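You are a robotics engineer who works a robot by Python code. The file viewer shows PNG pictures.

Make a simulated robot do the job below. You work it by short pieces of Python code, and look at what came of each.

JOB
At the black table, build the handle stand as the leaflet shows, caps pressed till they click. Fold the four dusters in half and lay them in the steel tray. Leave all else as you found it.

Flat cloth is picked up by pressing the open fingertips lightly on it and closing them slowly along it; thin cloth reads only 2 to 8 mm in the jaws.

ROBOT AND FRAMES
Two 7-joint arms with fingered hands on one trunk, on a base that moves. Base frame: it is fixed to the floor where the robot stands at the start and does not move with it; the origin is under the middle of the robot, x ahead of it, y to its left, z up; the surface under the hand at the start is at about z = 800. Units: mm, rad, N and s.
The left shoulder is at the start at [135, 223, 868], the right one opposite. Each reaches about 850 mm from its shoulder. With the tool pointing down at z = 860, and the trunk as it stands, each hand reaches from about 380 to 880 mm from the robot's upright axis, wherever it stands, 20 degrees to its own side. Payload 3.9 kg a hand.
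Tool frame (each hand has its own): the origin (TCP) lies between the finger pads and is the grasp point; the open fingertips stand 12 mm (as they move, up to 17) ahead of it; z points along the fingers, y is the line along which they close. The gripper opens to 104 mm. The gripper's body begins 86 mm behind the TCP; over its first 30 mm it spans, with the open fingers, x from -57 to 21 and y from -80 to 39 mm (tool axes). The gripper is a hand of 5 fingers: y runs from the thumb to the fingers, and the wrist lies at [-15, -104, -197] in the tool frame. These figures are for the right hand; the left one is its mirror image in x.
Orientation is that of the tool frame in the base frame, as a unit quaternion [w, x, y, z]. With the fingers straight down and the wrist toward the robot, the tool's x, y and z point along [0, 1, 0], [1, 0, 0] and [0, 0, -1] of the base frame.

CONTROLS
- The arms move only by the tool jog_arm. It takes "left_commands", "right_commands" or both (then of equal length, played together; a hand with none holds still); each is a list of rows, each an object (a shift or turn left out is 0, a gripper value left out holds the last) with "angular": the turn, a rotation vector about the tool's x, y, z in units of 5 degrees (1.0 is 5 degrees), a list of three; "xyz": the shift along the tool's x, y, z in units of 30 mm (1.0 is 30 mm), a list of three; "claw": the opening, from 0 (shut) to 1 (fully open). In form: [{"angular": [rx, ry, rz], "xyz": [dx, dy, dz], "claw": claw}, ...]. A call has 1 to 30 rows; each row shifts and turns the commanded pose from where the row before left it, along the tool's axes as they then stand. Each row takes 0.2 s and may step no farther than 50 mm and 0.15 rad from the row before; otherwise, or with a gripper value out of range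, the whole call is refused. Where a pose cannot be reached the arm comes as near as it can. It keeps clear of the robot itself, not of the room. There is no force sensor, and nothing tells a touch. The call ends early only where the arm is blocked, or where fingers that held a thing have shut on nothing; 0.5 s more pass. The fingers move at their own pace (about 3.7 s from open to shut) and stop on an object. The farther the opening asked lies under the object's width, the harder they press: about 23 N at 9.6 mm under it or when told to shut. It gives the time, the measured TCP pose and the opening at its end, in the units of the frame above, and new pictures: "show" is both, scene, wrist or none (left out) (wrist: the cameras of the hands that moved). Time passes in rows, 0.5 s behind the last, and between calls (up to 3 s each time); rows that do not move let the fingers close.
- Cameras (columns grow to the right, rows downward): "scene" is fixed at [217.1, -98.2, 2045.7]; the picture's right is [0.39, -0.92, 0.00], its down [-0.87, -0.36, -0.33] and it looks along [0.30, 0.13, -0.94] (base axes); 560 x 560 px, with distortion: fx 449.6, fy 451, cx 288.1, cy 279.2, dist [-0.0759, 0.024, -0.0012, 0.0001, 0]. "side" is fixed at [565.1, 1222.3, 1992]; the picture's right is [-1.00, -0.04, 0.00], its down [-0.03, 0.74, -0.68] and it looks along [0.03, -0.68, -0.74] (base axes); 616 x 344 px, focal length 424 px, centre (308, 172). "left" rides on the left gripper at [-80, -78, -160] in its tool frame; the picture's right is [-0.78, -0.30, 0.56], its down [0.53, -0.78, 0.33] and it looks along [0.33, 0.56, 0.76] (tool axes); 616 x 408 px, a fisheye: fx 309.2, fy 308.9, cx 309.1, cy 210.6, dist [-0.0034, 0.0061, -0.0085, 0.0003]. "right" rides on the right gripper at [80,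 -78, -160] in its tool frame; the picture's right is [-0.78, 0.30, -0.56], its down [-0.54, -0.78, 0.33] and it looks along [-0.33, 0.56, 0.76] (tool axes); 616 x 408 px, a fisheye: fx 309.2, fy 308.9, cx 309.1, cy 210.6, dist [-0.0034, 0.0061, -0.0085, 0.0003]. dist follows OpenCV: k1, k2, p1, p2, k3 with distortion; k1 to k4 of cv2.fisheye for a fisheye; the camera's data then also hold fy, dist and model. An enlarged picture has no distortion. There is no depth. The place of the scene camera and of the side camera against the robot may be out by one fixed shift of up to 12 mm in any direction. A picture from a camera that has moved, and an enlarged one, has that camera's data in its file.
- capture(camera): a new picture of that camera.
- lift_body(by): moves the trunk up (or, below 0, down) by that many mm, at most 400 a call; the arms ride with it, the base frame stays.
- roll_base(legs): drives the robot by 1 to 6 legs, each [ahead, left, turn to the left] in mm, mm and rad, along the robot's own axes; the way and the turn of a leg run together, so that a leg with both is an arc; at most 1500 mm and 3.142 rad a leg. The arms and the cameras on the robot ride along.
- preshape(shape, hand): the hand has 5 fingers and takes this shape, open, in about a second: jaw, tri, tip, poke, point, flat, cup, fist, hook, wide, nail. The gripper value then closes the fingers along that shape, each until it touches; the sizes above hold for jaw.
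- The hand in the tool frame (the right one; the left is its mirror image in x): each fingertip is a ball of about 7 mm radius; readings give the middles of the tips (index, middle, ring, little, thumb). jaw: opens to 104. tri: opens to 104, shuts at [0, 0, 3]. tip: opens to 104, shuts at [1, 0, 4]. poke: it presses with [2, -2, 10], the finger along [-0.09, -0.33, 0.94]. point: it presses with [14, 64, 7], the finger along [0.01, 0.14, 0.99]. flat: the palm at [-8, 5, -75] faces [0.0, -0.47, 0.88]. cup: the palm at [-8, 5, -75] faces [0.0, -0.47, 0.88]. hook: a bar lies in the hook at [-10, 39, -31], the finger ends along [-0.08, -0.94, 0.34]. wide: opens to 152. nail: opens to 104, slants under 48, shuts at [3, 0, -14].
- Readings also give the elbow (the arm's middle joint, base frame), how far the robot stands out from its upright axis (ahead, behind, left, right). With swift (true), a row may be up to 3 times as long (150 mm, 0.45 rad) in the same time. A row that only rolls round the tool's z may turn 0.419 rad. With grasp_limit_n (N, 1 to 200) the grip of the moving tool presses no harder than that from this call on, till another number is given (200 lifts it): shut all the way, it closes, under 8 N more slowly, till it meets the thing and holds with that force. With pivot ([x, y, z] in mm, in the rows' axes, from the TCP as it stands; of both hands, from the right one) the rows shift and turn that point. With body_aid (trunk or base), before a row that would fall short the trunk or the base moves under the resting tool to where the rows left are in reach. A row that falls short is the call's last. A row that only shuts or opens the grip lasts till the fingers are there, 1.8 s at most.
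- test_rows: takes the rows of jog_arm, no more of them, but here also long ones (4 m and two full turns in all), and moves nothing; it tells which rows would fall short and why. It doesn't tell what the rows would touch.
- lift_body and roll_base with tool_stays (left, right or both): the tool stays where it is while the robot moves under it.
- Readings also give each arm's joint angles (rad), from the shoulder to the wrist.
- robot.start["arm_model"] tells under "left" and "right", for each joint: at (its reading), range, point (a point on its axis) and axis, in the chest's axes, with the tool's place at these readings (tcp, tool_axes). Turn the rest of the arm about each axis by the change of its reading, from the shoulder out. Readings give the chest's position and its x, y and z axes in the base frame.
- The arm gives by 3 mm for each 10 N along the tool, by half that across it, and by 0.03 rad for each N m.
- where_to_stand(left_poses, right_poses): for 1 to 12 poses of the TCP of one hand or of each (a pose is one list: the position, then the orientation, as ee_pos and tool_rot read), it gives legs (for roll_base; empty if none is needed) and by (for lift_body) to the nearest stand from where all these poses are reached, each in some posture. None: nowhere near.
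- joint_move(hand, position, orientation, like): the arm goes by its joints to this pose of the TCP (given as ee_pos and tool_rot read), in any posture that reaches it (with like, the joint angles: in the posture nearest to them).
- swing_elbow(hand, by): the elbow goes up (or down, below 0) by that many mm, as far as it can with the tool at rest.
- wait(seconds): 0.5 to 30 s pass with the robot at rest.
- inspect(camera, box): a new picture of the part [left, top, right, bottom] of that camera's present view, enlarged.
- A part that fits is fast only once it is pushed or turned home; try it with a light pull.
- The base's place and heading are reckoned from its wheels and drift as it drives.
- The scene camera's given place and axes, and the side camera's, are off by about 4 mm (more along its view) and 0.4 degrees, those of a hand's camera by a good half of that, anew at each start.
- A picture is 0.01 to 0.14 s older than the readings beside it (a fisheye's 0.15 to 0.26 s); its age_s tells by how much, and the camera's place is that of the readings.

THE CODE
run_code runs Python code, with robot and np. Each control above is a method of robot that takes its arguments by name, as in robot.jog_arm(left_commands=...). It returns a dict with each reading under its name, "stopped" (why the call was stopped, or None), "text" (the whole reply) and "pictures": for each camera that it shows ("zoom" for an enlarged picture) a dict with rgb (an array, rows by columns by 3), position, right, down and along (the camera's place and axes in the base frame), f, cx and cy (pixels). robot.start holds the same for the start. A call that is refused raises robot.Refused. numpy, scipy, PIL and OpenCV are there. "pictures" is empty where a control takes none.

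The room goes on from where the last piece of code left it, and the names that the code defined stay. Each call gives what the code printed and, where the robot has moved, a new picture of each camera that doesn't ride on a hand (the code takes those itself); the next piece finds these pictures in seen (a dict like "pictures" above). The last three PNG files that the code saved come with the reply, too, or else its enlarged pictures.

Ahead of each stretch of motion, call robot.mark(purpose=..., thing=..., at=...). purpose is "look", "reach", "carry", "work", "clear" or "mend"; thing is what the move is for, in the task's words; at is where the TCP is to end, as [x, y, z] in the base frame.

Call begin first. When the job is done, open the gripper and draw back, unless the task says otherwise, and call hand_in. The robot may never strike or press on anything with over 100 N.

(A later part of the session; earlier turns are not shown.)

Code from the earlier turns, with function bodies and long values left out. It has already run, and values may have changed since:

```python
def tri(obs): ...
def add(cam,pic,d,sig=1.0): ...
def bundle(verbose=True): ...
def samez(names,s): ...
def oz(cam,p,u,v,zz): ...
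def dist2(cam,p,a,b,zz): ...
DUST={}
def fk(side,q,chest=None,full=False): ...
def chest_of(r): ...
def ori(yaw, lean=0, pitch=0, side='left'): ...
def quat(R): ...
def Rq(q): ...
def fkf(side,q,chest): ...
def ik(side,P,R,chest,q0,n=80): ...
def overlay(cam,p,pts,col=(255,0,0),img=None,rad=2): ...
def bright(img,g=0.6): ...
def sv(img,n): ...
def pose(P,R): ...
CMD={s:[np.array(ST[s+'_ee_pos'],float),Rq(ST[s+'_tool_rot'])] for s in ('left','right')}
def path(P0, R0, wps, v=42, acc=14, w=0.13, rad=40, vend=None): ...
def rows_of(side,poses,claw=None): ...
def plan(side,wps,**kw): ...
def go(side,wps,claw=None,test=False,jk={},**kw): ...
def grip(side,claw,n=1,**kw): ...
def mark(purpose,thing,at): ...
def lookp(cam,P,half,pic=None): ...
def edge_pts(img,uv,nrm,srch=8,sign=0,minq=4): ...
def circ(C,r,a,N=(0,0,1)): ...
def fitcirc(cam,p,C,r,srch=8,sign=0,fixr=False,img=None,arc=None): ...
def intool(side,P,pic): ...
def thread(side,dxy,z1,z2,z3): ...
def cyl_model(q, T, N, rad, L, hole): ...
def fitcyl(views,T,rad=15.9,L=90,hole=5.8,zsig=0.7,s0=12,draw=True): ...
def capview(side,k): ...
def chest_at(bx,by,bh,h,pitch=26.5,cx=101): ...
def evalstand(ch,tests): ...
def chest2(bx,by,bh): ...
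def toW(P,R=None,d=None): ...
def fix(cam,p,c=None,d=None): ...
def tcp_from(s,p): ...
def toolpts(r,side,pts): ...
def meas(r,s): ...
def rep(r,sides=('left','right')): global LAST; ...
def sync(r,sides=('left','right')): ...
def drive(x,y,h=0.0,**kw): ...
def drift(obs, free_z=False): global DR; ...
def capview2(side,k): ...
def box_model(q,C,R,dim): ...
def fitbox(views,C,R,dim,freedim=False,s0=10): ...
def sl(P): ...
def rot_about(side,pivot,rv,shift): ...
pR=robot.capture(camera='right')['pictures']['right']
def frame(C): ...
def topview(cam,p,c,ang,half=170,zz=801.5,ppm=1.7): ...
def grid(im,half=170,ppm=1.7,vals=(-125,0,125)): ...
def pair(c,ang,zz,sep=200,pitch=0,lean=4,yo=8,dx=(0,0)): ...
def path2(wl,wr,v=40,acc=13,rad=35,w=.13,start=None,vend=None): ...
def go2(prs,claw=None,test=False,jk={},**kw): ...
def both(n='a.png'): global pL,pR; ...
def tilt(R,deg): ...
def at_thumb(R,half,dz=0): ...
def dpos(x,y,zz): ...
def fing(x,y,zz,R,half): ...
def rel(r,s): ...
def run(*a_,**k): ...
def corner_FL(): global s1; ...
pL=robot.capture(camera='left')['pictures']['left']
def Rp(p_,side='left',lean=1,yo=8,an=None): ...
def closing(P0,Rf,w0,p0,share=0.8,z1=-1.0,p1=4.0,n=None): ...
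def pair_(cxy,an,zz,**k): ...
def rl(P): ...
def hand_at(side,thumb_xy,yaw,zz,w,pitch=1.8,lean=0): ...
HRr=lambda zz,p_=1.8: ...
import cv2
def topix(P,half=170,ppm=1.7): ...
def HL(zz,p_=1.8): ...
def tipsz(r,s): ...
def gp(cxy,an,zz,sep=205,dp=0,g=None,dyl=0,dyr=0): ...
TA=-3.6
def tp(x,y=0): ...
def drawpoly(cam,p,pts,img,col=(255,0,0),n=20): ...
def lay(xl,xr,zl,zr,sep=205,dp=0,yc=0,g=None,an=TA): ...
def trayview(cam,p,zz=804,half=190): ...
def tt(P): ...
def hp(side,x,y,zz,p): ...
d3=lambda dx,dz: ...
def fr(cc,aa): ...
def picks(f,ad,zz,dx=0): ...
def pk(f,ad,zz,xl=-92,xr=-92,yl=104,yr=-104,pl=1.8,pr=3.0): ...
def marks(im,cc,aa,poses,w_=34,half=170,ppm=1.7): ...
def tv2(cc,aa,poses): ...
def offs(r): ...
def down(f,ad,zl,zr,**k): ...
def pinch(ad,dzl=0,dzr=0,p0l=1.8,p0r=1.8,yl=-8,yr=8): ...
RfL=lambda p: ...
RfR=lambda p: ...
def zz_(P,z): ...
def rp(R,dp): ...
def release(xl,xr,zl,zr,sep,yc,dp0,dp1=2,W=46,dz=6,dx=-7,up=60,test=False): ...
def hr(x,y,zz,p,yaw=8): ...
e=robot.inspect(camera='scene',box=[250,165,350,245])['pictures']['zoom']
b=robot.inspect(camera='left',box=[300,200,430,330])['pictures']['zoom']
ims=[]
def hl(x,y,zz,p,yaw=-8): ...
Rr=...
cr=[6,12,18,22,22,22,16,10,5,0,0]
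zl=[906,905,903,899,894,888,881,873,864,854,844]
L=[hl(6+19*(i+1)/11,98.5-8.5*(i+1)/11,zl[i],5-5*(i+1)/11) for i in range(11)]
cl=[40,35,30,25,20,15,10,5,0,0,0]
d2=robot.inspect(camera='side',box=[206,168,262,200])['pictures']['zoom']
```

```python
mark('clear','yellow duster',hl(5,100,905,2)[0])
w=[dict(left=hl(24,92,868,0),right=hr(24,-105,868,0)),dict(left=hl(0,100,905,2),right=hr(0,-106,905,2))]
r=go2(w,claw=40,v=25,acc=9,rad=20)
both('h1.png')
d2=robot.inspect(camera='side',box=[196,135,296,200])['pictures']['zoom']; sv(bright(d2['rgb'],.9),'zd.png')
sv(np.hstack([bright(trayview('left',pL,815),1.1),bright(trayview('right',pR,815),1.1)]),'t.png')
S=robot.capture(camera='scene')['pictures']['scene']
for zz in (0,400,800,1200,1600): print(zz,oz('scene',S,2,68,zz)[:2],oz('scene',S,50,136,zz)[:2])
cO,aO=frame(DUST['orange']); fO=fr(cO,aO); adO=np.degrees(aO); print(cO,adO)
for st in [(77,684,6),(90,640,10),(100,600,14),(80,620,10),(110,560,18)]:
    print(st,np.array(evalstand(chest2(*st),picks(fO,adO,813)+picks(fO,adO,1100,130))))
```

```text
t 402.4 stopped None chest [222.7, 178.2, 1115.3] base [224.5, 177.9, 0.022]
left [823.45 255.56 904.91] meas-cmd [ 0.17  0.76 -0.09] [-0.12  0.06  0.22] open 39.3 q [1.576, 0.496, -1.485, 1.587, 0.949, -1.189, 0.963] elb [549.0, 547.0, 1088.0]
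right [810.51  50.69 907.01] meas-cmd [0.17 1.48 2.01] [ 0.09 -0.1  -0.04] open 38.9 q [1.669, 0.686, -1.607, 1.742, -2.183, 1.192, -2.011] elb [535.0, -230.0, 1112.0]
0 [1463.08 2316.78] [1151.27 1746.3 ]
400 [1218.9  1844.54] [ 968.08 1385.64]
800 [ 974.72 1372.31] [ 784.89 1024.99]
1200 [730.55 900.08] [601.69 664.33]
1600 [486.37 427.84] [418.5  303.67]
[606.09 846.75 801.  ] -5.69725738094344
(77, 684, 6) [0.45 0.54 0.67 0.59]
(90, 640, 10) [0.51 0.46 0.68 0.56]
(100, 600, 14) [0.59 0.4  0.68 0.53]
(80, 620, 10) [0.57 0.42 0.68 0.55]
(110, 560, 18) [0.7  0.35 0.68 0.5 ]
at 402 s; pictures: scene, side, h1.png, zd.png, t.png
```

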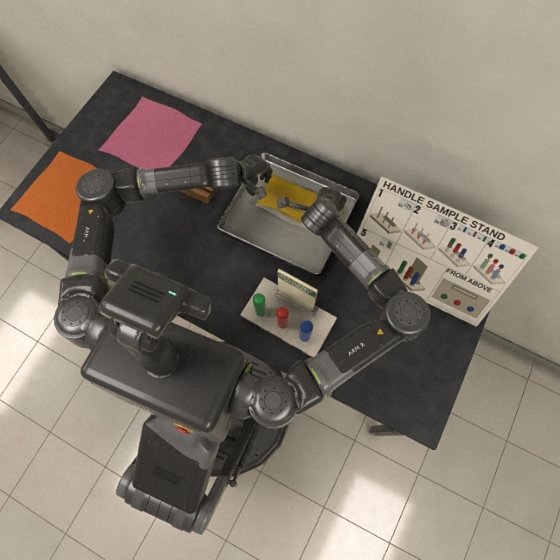

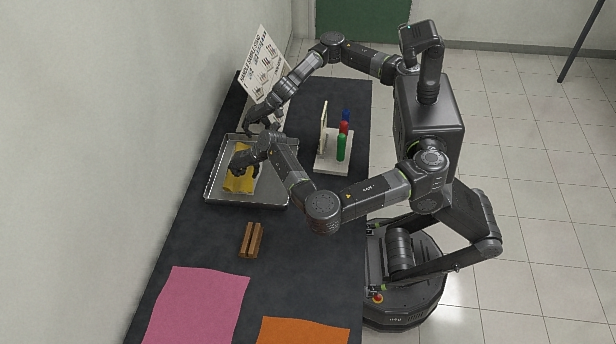

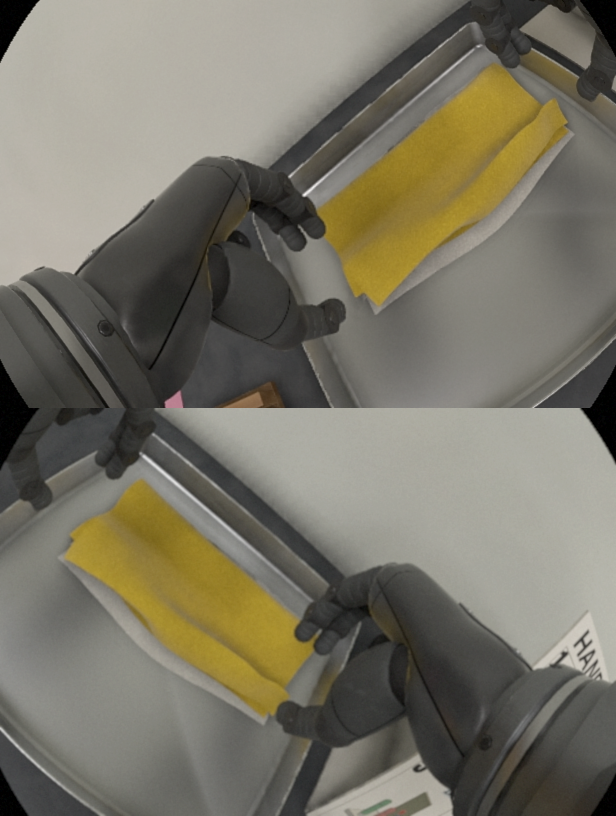

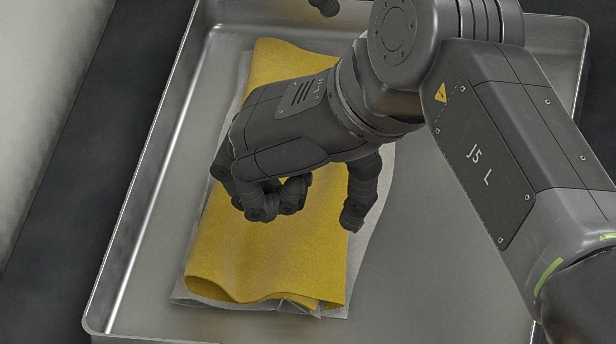

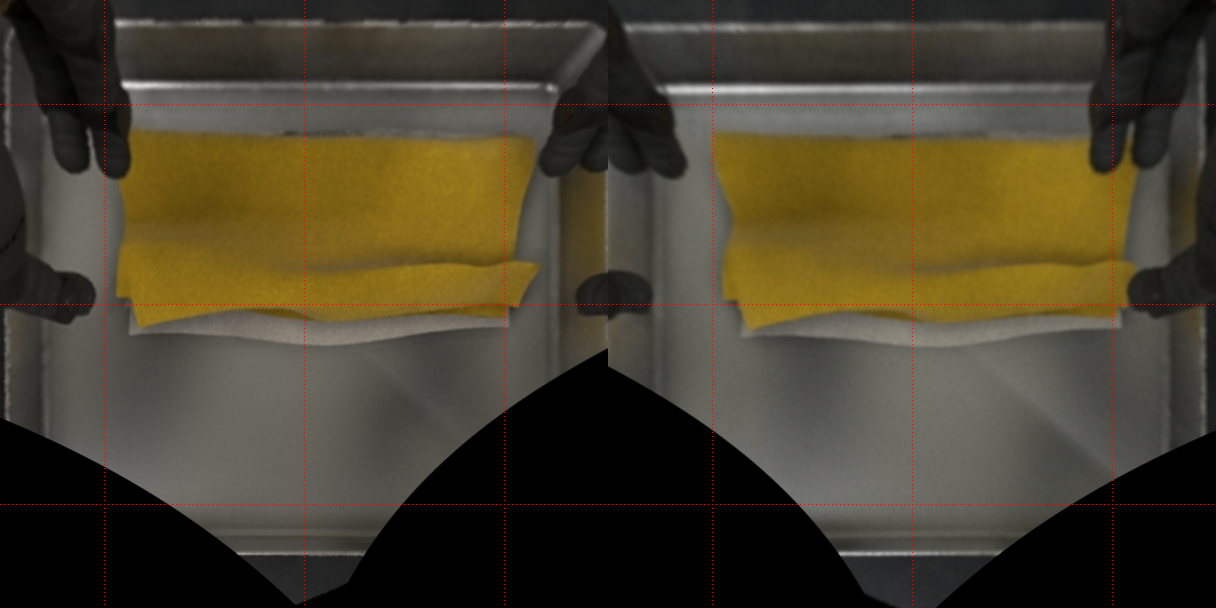

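```python
mark('reach','orange duster',fO(-94,104,813))
r=drive(95,640,10.5)
KO=dict(xl=-94,xr=-94,yl=103,yr=-103,pl=2.2,pr=2.2)
w=[pk(fO,adO,885,-70,-70,92,-114),pk(fO,adO,845,**KO)]
go2(w,claw=58,test=True)
r=go2(w,claw=58,v=42,acc=14,rad=40)
r=robot.wait(seconds=0.5); OFF=offs(r); print(OFF)
both('h1.png')
def tv2(cc,aa,poses,w_=58):
    return np.hstack([marks(grid(topview(s,p,cc,aa)),cc,aa,poses,w_) for s,p in(('left',pL),('right',pR))])
sv(tv2(cO,aO,pk(fO,adO,813,**KO)),'t.png')
```

```text
t 406.0 stopped None chest [49.8, 626.4, 1115.3] base [50.1, 627.8, 0.183]
left [631.54 797.58 904.71] meas-cmd [0. 0. 0.] [0. 0. 0.] open 39.3 q [1.576, 0.496, -1.485, 1.587, 0.949, -1.189, 0.963] elb [313.0, 1042.0, 1088.0]
right [651.41 593.45 906.51] meas-cmd [0. 0. 0.] [0. 0. 0.] open 38.9 q [1.667, 0.686, -1.609, 1.74, -2.183, 1.192, -2.012] elb [423.0, 273.0, 1112.0]
every row is in reach
left fingertips at the last pose, as now bent (base frame): [[544.0, 943.0, 842.0], [548.0, 959.0, 842.0], [517.0, 984.0, 901.0], [518.0, 996.0, 907.0], [493.0, 964.0, 841.0]]
right fingertips at the last pose, as now bent (base frame): [[526.0, 762.0, 842.0], [527.0, 745.0, 842.0], [491.0, 728.0, 899.0], [490.0, 716.0, 906.0], [471.0, 751.0, 840.0]] rows 9
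t 408.9 stopped None chest [48.5, 628.5, 1115.3] base [50.1, 627.9, 0.183]
left [523.51 958.56 845.41] meas-cmd [ 0.73 -0.02  0.41] [ 0.11  0.07 -0.04] open 56.1 q [1.41, 1.084, -1.482, 1.894, 1.086, -0.862, 0.529] elb [159.0, 1158.0, 1071.0]
right [502.97 753.39 844.61] meas-cmd [ 0.64 -0.2  -0.39] [-0.29  0.01  0.03] open 57.8 q [1.555, 0.168, -1.693, 1.824, -2.375, 1.639, -1.318] elb [451.0, 438.0, 1074.0]
{'left': array([ 0.73, -0.12,  0.51]), 'right': array([ 0.64, -0.2 , -0.39])}
at 409 s; pictures: scene, side, h1.png, t.png
```

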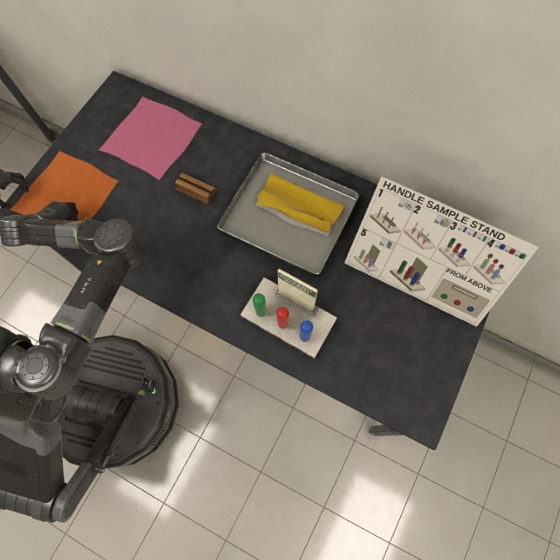

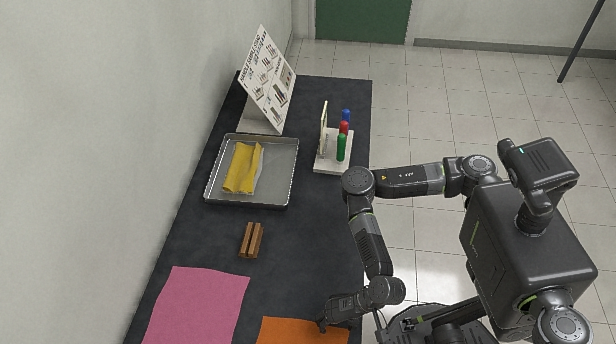

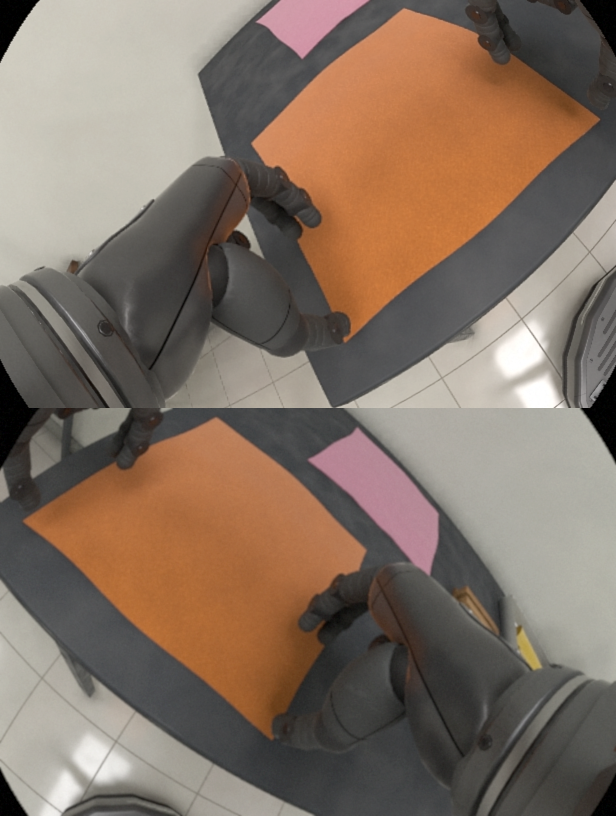

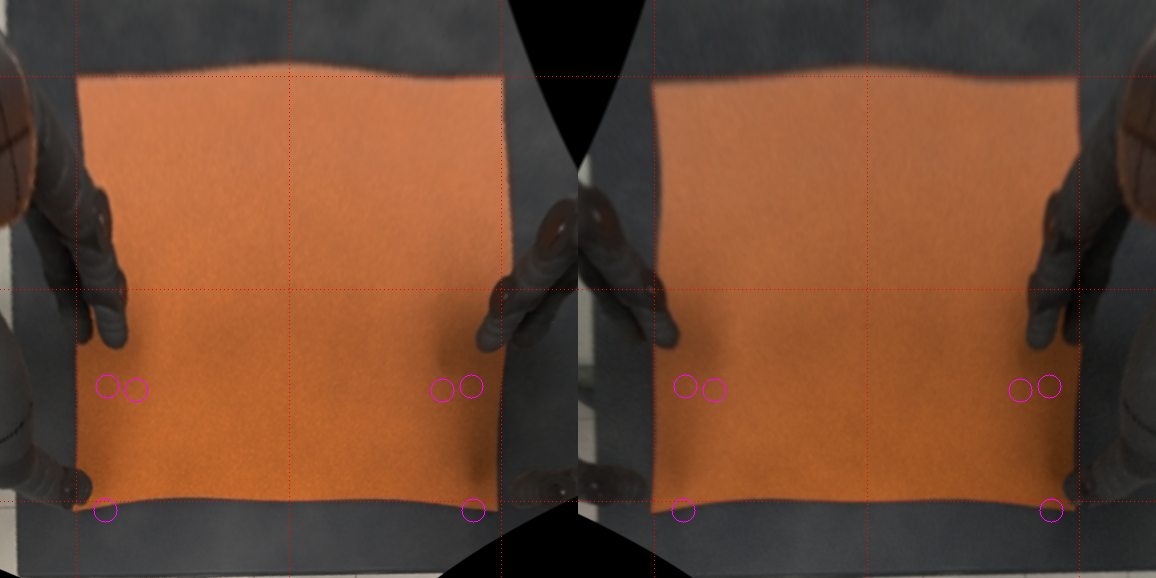

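```python
def touch_push(f,ad,K,name):
    def at(dz):
        return pk(f,ad,812.6-OFF['left'][2]+dz,**K)['left'],pk(f,ad,812.6-OFF['right'][2]+dz,**K)['right']
    rows=[at(d) for d in (27,18,10,4.5,1.6,0)]
    r=run(L=[x[0] for x in rows],R=[x[1] for x in rows],cl=58,cr=58)
    Q={}
    for s,yw in(('left',-8),('right',8)):
        d_=(meas(r,s)[0]-CMD[s][0])[2]-OFF[s][2]; print(s,'defl',round(d_,2),tipsz(r,s))
        P0=CMD[s][0]+[0,0,np.clip(d_-0.9,-.7,.9)]; e_=ori(ad+yw,0,0,s)[:,1]
        Q[s]=[(P0+e_*2*i,ori(ad+yw,0,2.2-0.04*i,s)) for i in range(1,6)]
    mark('work',name,Q['left'][-1][0])
    cl=[58-4*i for i in range(1,6)]
    r=run(L=Q['left'],R=Q['right'],cl=cl,cr=cl)
    for s in('left','right'): print(s,'defl',round((meas(r,s)[0]-CMD[s][0])[2]-OFF[s][2],2),tipsz(r,s),r[s+'_fingertips'])
    return r
def pinchzoom():
    a=robot.inspect(camera='right',box=[15,45,135,145])['pictures']['zoom']
    b=robot.inspect(camera='left',box=[495,25,615,135])['pictures']['zoom']
    a1=robot.inspect(camera='right',box=[225,200,355,330])['pictures']['zoom']
    b1=robot.inspect(camera='left',box=[260,205,390,335])['pictures']['zoom']
    rs=lambda x: cv2.resize(bright(x['rgb'],.9),(500,500))
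    sv(np.vstack([np.hstack([rs(a),rs(b)]),np.hstack([rs(b1),rs(a1)])]),'za.png')
KO.update(xl=-97,xr=-97)
r=touch_push(fO,adO,KO,'orange duster')
both('h1.png'); sv(tv2(cO,aO,{}),'t.png'); pinchzoom()
```

```text
t 411.0 stopped None chest [48.0, 628.3, 1115.5] base [50.1, 627.9, 0.183]
left [520.01 958.97 813.61] meas-cmd [0.22 0.09 1.52] [ 0.11  0.07 -0.04] open 56.1 q [1.358, 1.077, -1.518, 1.876, 1.016, -0.796, 0.56] elb [159.0, 1157.0, 1061.0]
right [499.77 753.5  814.01] meas-cmd [ 0.43 -0.39  1.02] [-0.29  0.01  0.03] open 57.8 q [1.508, 0.157, -1.744, 1.803, -2.429, 1.604, -1.29] elb [449.0, 440.0, 1058.0]
left defl 1.01 [array([552.5, 941.1, 811.1]), array([556.9, 958.3, 811. ]), array([484.5, 967.5, 809. ])]
right defl 1.41 [array([535.4, 763.7, 810.9]), array([536.5, 746.8, 812.1]), array([462.5, 752. , 809.6])]
t 412.5 stopped None chest [48.4, 628.4, 1115.5] base [50.1, 627.9, 0.183]
left [530.31 956.15 813.41] meas-cmd [ 0.8  -0.36  1.21] [ 0.06 -0.13 -0.04] open 38.3 q [1.361, 1.045, -1.515, 1.841, 1.025, -0.799, 0.552] elb [168.0, 1153.0, 1059.0]
right [509.87 753.58 814.01] meas-cmd [ 0.53 -0.71  0.51] [-0.28 -0.19 -0.13] open 38.0 q [1.511, 0.162, -1.742, 1.777, -2.428, 1.581, -1.311] elb [449.0, 439.0, 1060.0]
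left defl 0.7 [array([554. , 941.1, 810.1]), array([558.2, 957.3, 811.1]), array([504. , 962.9, 809.1])] [[-9.0, 26.4, 4.3], [7.7, 26.7, 3.3], [23.9, -6.9, -56.5], [35.6, -8.7, -61.9], [0.3, -27.3, 3.3]]
right defl 0.9 [array([535.8, 763. , 811.1]), array([535.9, 745.6, 810.8]), array([482.5, 751.9, 810.3])] [[8.4, 26.1, 3.9], [-8.9, 25.6, 4.2], [-24.9, -6.9, -55.2], [-36.6, -8.1, -61.5], [-0.6, -27.5, 2.7]]
at 413 s; pictures: scene, side, h1.png, t.png, za.png
```

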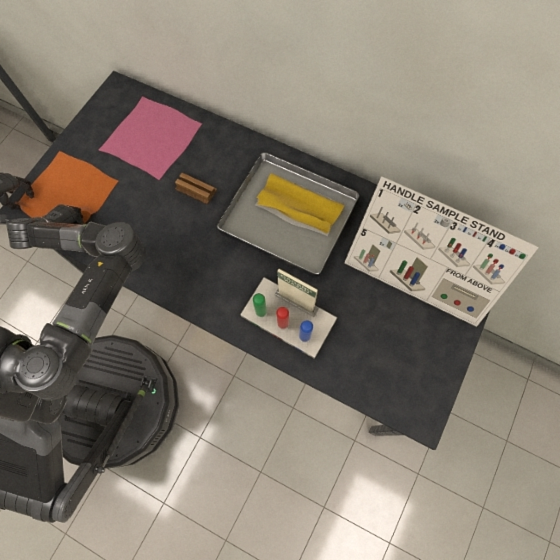

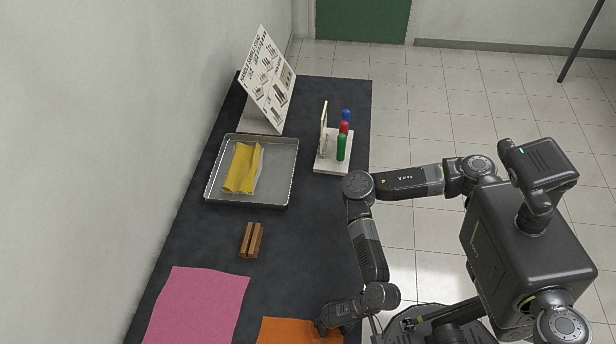

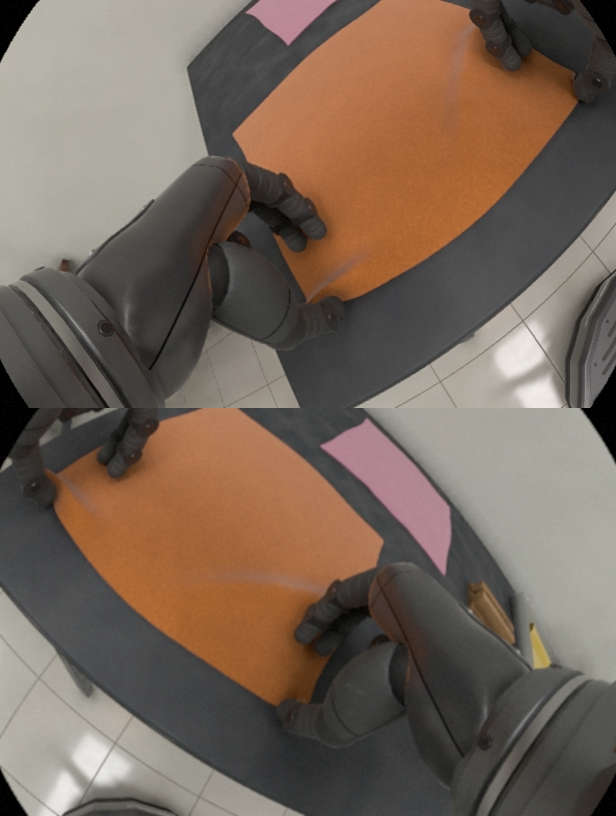

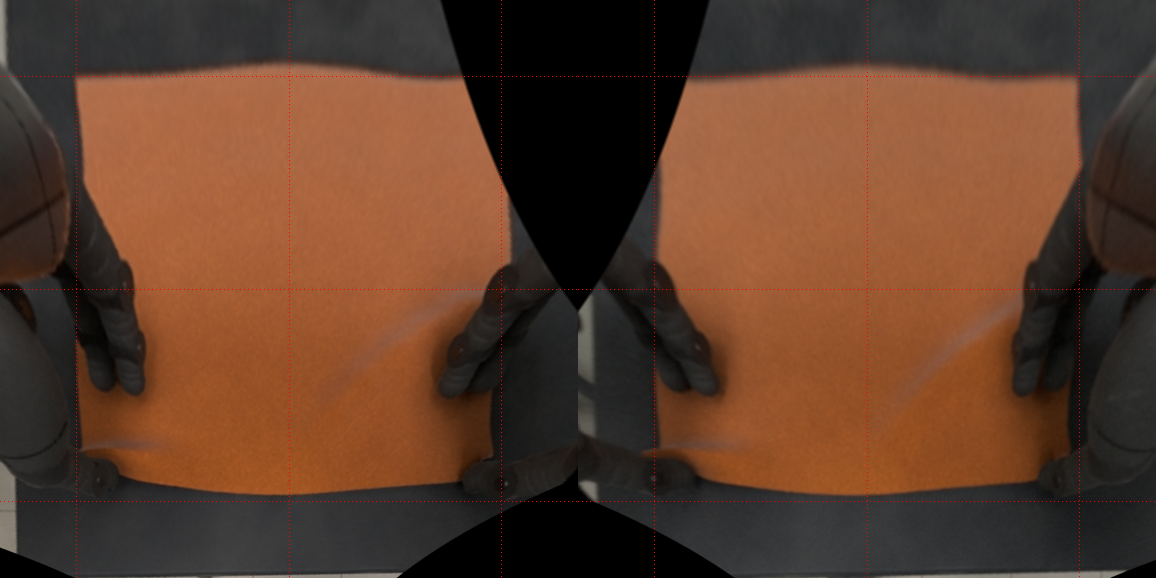

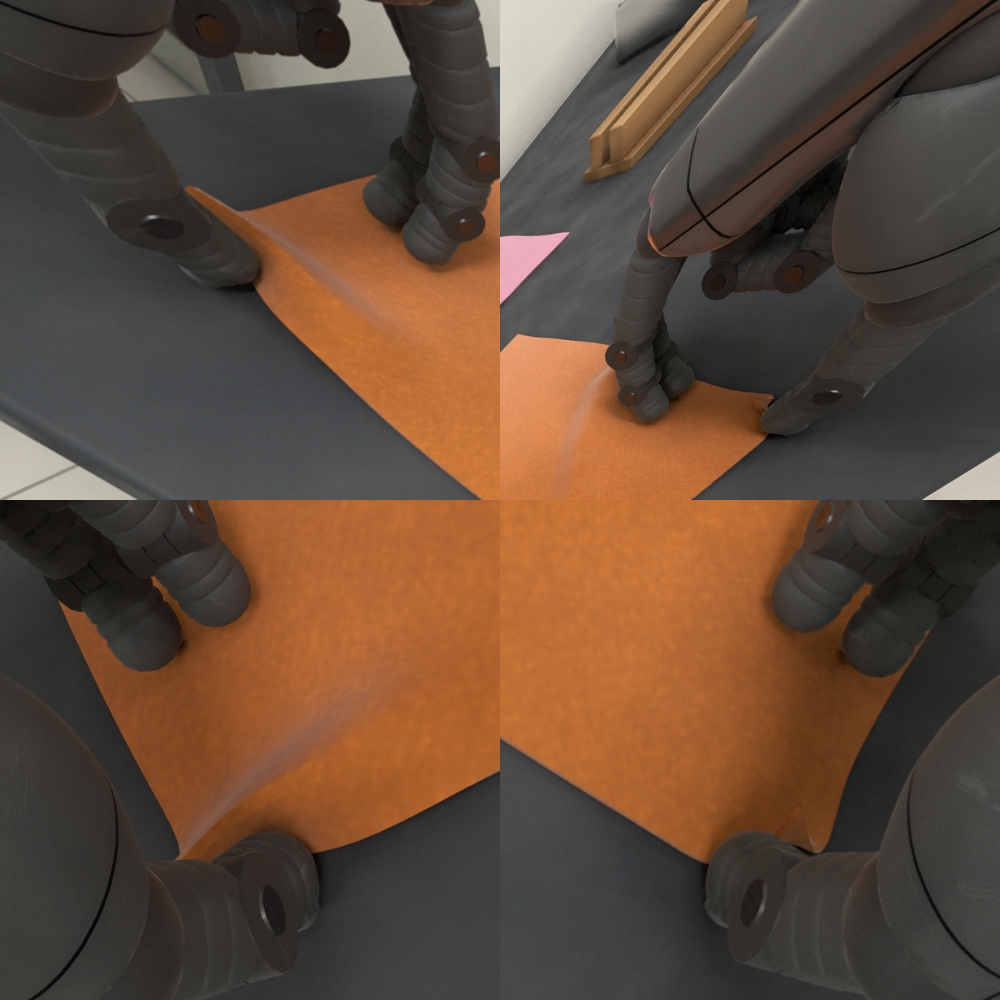

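```python
RfO=lambda p:ori(adO+8,0,p,'right'); LfO=lambda p:ori(adO-8,0,p,'left'); eR=RfO(0)[:,1]; eL=LfO(0)[:,1]
P0=CMD['right'][0].copy()
Rr=[(P0+eR*2*i+[0,0,.1*i],RfO(2.0)) for i in(1,2,3)]+[(P0+eR*6+[0,0,0],RfO(1.5)),(P0+eR*6+[0,0,-.6],RfO(1.0))]
cr=[42,46,50,50,50]
Rr+=[(P0+eR*(6+2*i)+[0,0,-.6],RfO(1.0+.05*i)) for i in range(1,5)]; cr+=[46,42,38,34]
r=run(R=Rr,cr=cr)
s='right'; print(s,'defl',round((meas(r,s)[0]-CMD[s][0])[2]-OFF[s][2],2),tipsz(r,s),r[s+'_fingertips'])
both('h1.png'); sv(tv2(cO,aO,{}),'t.png'); pinchzoom()
```

```text
t 414.9 stopped None chest [48.6, 628.3, 1115.5] base [50.1, 627.9, 0.183]
right [524.17 754.76 813.71] meas-cmd [ 0.85 -0.1   0.81] [-0.11 -0.02  0.03] open 32.7 q [1.517, 0.169, -1.731, 1.726, -2.405, 1.538, -1.354] elb [450.0, 437.0, 1061.0]
right defl 1.2 [array([548. , 765. , 810.4]), array([549.6, 747.2, 810.6]), array([502. , 754. , 810.5])] [[9.3, 24.2, 3.8], [-8.6, 25.0, 3.7], [-25.0, -6.9, -54.9], [-36.4, -8.3, -62.1], [0.1, -22.2, 2.7]]
at 415 s; pictures: scene, side, h1.png, t.png, za.png
```

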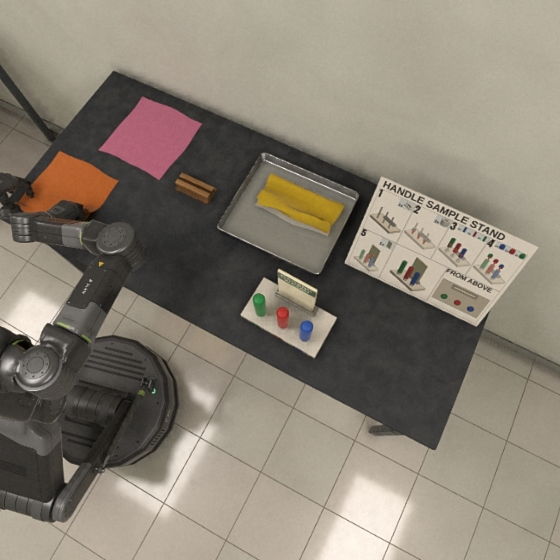

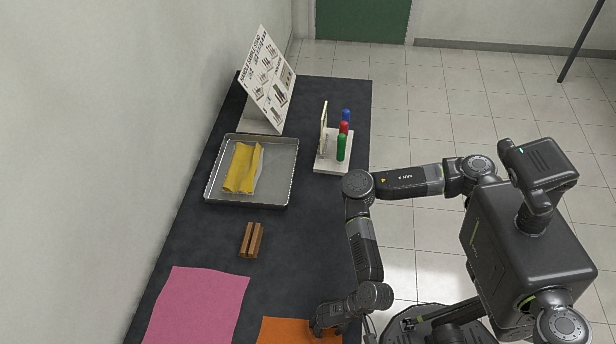

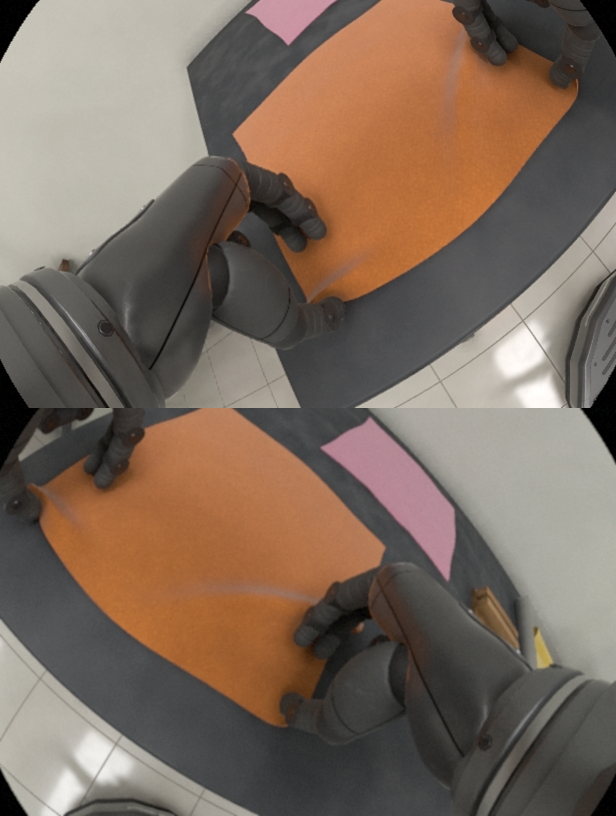

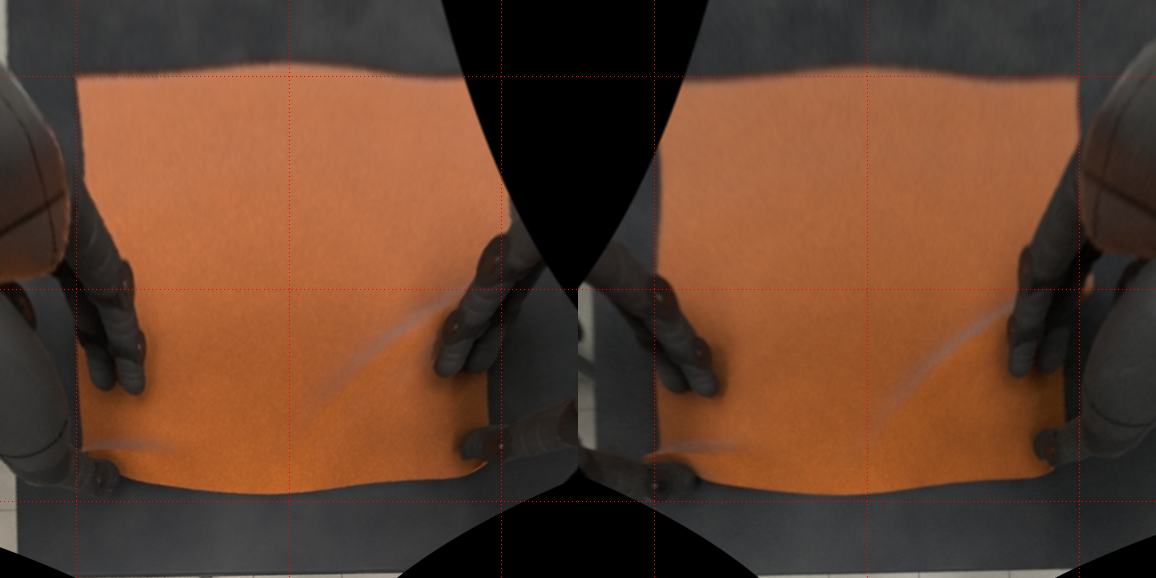

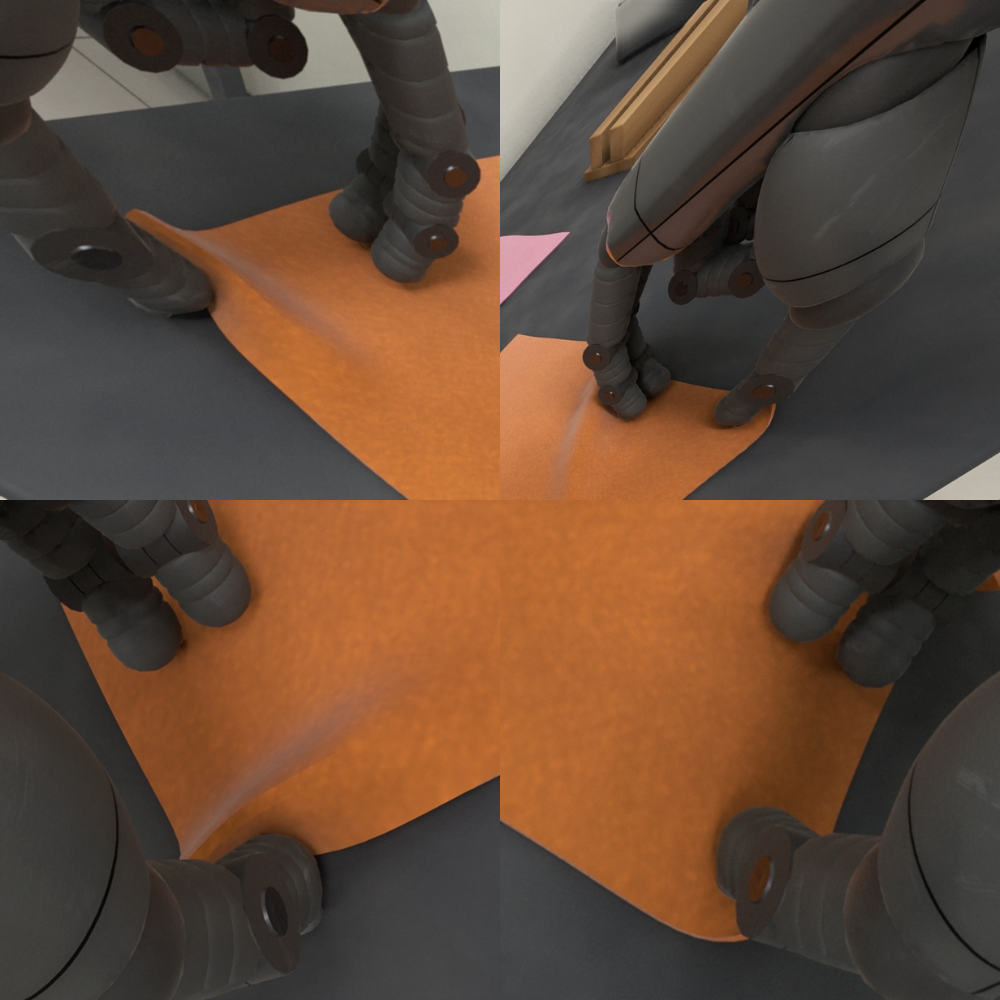

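```python
def close_tent(side,ad,yw,w0=38,n=8):
    P0=CMD[side][0].copy(); e_=ori(ad+yw,0,0,side)[:,1]; p_=np.degrees(np.arcsin(CMD[side][1][2,1]))
    Q=[(P0+e_*(-1.5*i/n)+[0,0,min(i,4)*0.6],ori(ad+yw,0,p_+(3-p_)*i/n,side)) for i in range(1,n+1)]
    return Q+[Q[-1]]*2,[w0*(1-i/n) for i in range(1,n+1)]+[0,0]
L,cl=close_tent('left',adO,-8)
pr,cr=closing(CMD['right'][0],RfO,34,1.2,share=.8,z1=-1,p1=3.2)
pr=pr+[pr[-1]]; cr=list(cr)+[0]
r=run(L=L,R=pr,cl=cl,cr=cr)
for s in('left','right'): print(s,'defl',round((meas(r,s)[0]-CMD[s][0])[2]-OFF[s][2],2),tipsz(r,s),r[s+'_fingertips'])
both('h1.png'); sv(tv2(cO,aO,{}),'t.png'); pinchzoom()
```

```text
t 417.5 stopped None chest [47.4, 628.5, 1115.5] base [50.0, 627.9, 0.183]
left [528.31 956.65 815.11] meas-cmd [ 0.25 -0.21  0.51] [-0.1   0.24 -0.05] open 0.0 q [1.356, 1.056, -1.511, 1.852, 1.018, -0.787, 0.555] elb [164.0, 1155.0, 1059.0]
right [535.78 756.14 813.61] meas-cmd [-1.14  0.74  1.71] [0.01 0.04 0.12] open 0.0 q [1.518, 0.168, -1.745, 1.703, -2.438, 1.517, -1.358] elb [450.0, 437.0, 1062.0]
left defl 0.0 [array([528.2, 948.1, 811. ]), array([531.9, 965.2, 810.9]), array([518. , 959.7, 811.6])] [[-8.3, 1.7, 4.2], [9.2, 1.2, 4.2], [24.8, -6.5, -56.2], [35.6, -8.7, -61.9], [0.5, -10.9, 3.0]]
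right defl 2.1 [array([532.9, 762.5, 811.8]), array([535.8, 747.7, 811.4]), array([528.4, 754.6, 810.6])] [[6.5, -2.7, 1.7], [-8.4, -0.5, 2.2], [-24.8, -6.4, -58.8], [-36.5, -7.9, -64.1], [-1.2, -7.6, 2.6]]
at 422 s; pictures: scene, side, h1.png, t.png, za.png
```

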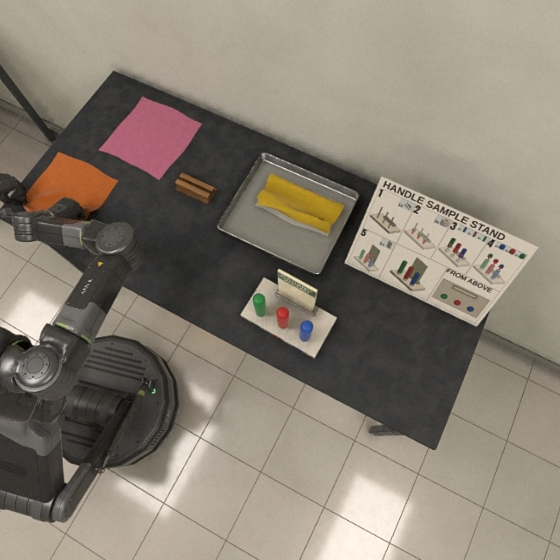

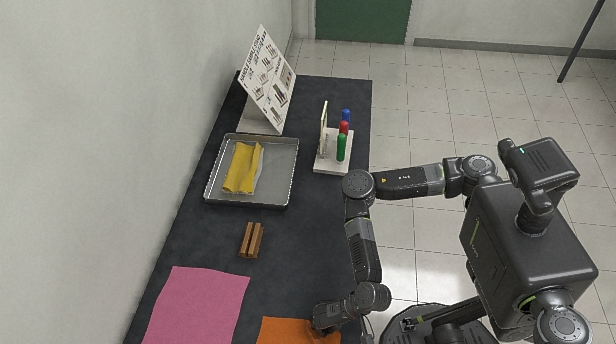

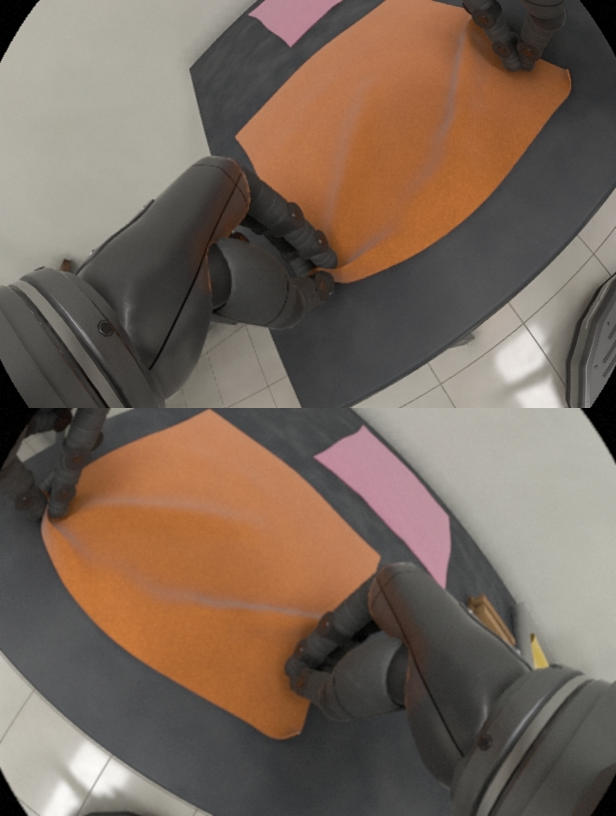

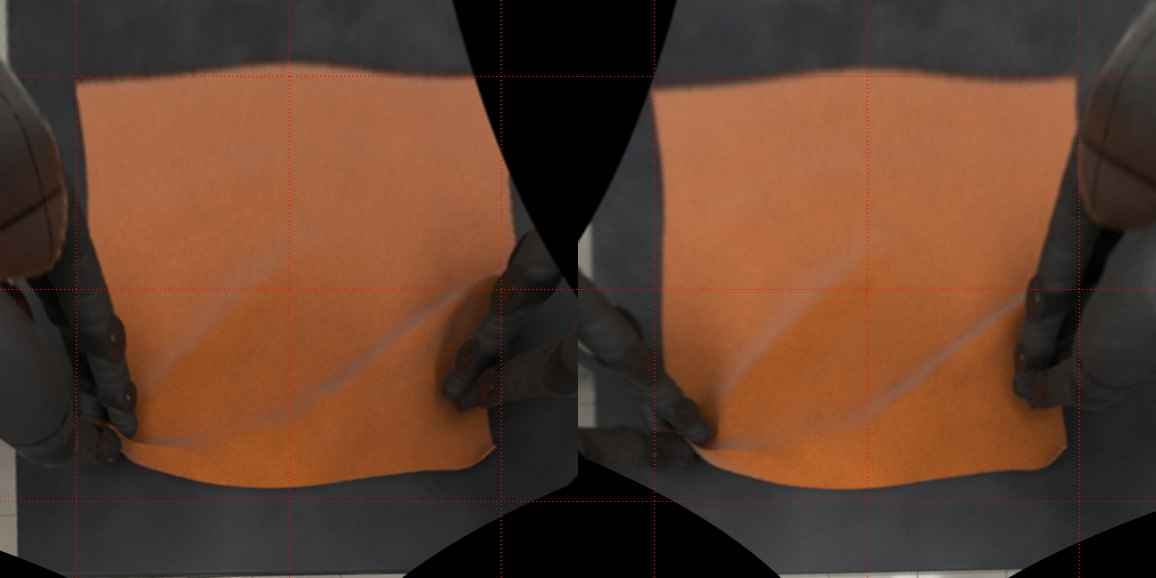

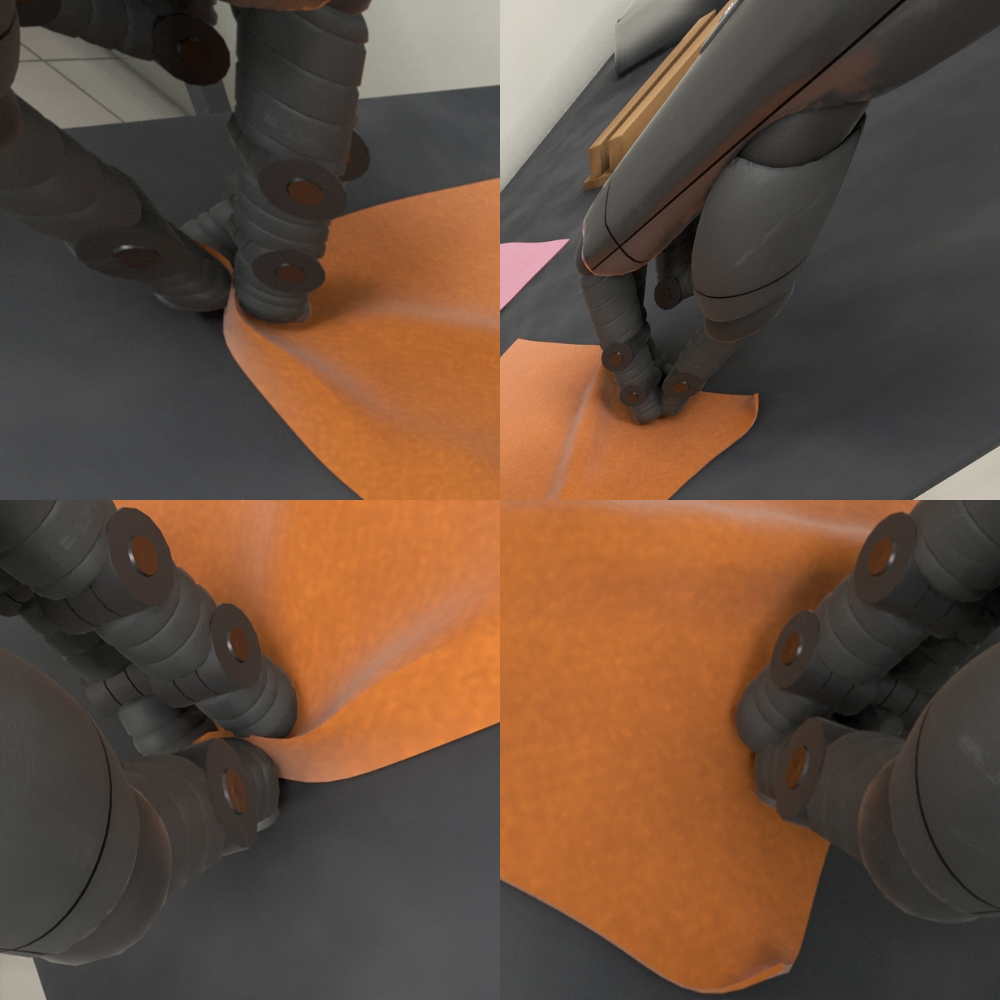

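```python
b=robot.inspect(camera='left',box=[545,55,590,105])['pictures']['zoom']
a1=robot.inspect(camera='right',box=[255,290,320,345])['pictures']['zoom']
d2=robot.inspect(camera='side',box=[305,310,361,342])['pictures']['zoom']
sv(np.hstack([bright(b['rgb'],.9),bright(a1['rgb'],.9)]),'za.png'); sv(bright(d2['rgb'],.9),'zd.png')
e=robot.inspect(camera='scene',box=[0,170,110,250])['pictures']['zoom']; sv(bright(e['rgb'],.9),'zc.png')
```

```text
at 426 s; pictures: za.png, zd.png, zc.png
```

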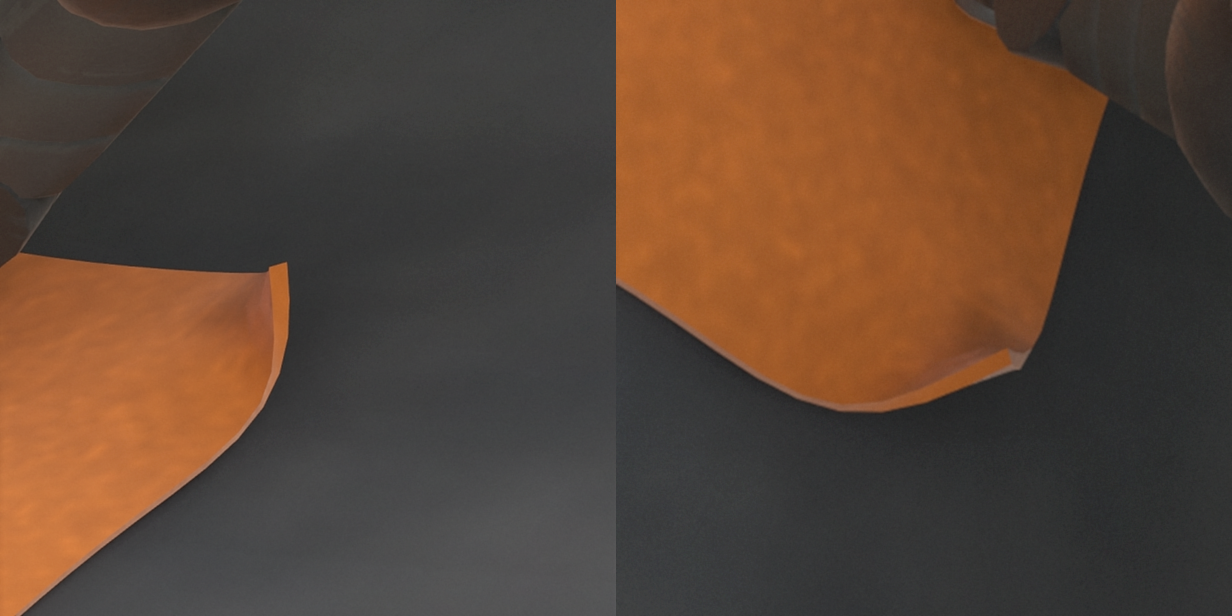

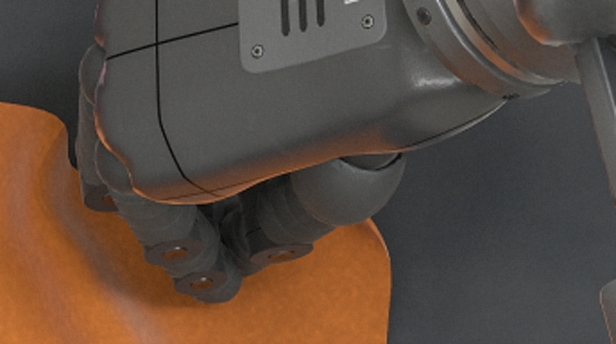

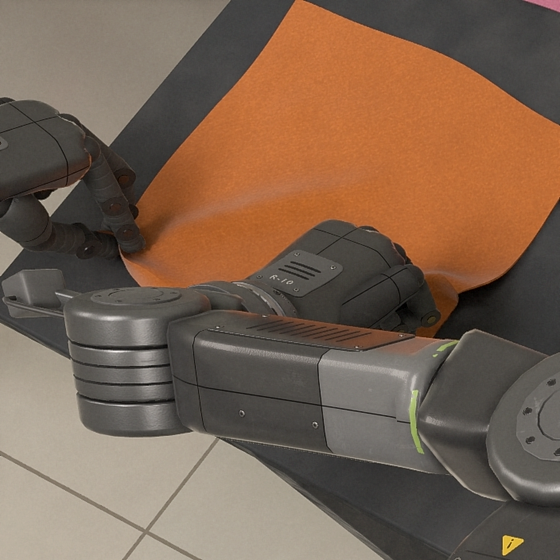

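```python
def tf(P,cc,aa):
    d=np.array(P)-cc; return np.round([d[0]*np.cos(aa)+d[1]*np.sin(aa),-d[0]*np.sin(aa)+d[1]*np.cos(aa),P[2]],1)
P,e_=tri([(fix('left',b),278,265),(fix('right',a1),400,359)]); print(tf(P,cO,aO),e_)
P,e_=tri([(fix('left',b),262,408),(fix('right',a1),255,408)]); print(tf(P,cO,aO),e_)
for u,v in[(190,395),(240,411),(100,343),(492,100),(430,325)]: print(tf(oz('right',a1,u,v,802),cO,aO))
print(tf(meas(r,'right')[0],cO,aO),tf(meas(r,'left')[0],cO,aO))
```

```text
[ -97.4 -111.9  810.9] [0.26 0.26]
[-101.8 -110.   795. ] [0.67 0.67]
[-105.6 -101.1  802. ]
[-104.4 -105.5  802. ]
[-106.3  -92.6  802. ]
[ -69.7 -114.8  802. ]
[ -89.7 -117.9  802. ]
[-61.  -97.1 813.6] [-88.3 101.6 815.1]
at 426 s; pictures: none, as the robot has not moved
```

```python
YW=20; Rf2=lambda p:ori(adO+YW,0,p,'right'); e2=Rf2(0)[:,1]
T0=fO(-119,-107,0); P0=T0+e2*36.5; Pn=CMD['right'][0].copy(); pn=np.degrees(np.arcsin(CMD['right'][1][2,1]))
mark('mend','orange duster',zz_(P0,813))
zc=812.1-OFF['right'][2]
Rr=[(zz_(Pn,817),RfO(pn)),(zz_(Pn,824),RfO(pn))]+[(zz_(Pn+(P0-Pn)*t,z),ori(adO+8+(YW-8)*t,0,pn+(2.2-pn)*t,'right')) for t,z in((.08,828),(.22,830),(.4,831),(.58,831),(.75,830),(.88,829),(.97,827),(1,824))]+[(zz_(P0,z),Rf2(2.2)) for z in(819,815.5,zc+1,zc)]
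cr=[0,5,12,19,26,33,40,47,54,58,58,58,58,58]
r=run(R=Rr,cr=cr)
s='right'; d_=(meas(r,s)[0]-CMD[s][0])[2]-OFF[s][2]; print(s,'defl',round(d_,2),tipsz(r,s),r[s+'_fingertips'])
z0=zc+np.clip(d_-1.0,-.7,.9)
Rr=[(zz_(P0+e2*2*i,z0),Rf2(2.2+.06*i)) for i in range(1,7)]
r=run(R=Rr,cr=[58-4*i for i in range(1,7)])
print(s,'defl',round((meas(r,s)[0]-CMD[s][0])[2]-OFF[s][2],2),tipsz(r,s),r[s+'_fingertips'])
both('h1.png'); sv(tv2(cO,aO,{}),'t.png'); pinchzoom()
```

```text
t 430.2 stopped None chest [48.3, 628.4, 1115.5] base [50.1, 627.9, 0.183]
right [512.88 760.88 813.51] meas-cmd [ 0.46 -0.24  1.02] [-0.28  0.04 -0.18] open 56.8 q [1.536, 0.211, -1.765, 1.798, -2.44, 1.414, -1.471] elb [451.0, 423.0, 1067.0]
right defl 1.41 [array([546.1, 778.8, 810.3]), array([549.2, 760.3, 811. ]), array([477.2, 751.7, 809.5])] [[9.3, 36.4, 4.5], [-9.4, 35.0, 3.8], [-24.8, -7.9, -54.9], [-35.9, -7.8, -61.9], [-0.2, -37.0, 2.7]]
t 431.8 stopped None chest [48.3, 628.5, 1115.5] base [50.1, 627.9, 0.183]
right [524.59 764.86 814.81] meas-cmd [0.54 0.78 1.91] [-0.15 -0.07 -0.09] open 34.0 q [1.539, 0.206, -1.763, 1.761, -2.442, 1.389, -1.492] elb [451.0, 425.0, 1068.0]
right defl 2.3 [array([545.9, 778.6, 811.7]), array([550.9, 762.3, 811.8]), array([499.5, 758. , 810.1])] [[8.1, 23.9, 4.2], [-8.9, 24.7, 4.2], [-25.3, -6.9, -56.5], [-35.9, -7.8, -61.9], [-0.5, -26.2, 3.5]]
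at 432 s; pictures: scene, side, h1.png, t.png, za.png
```

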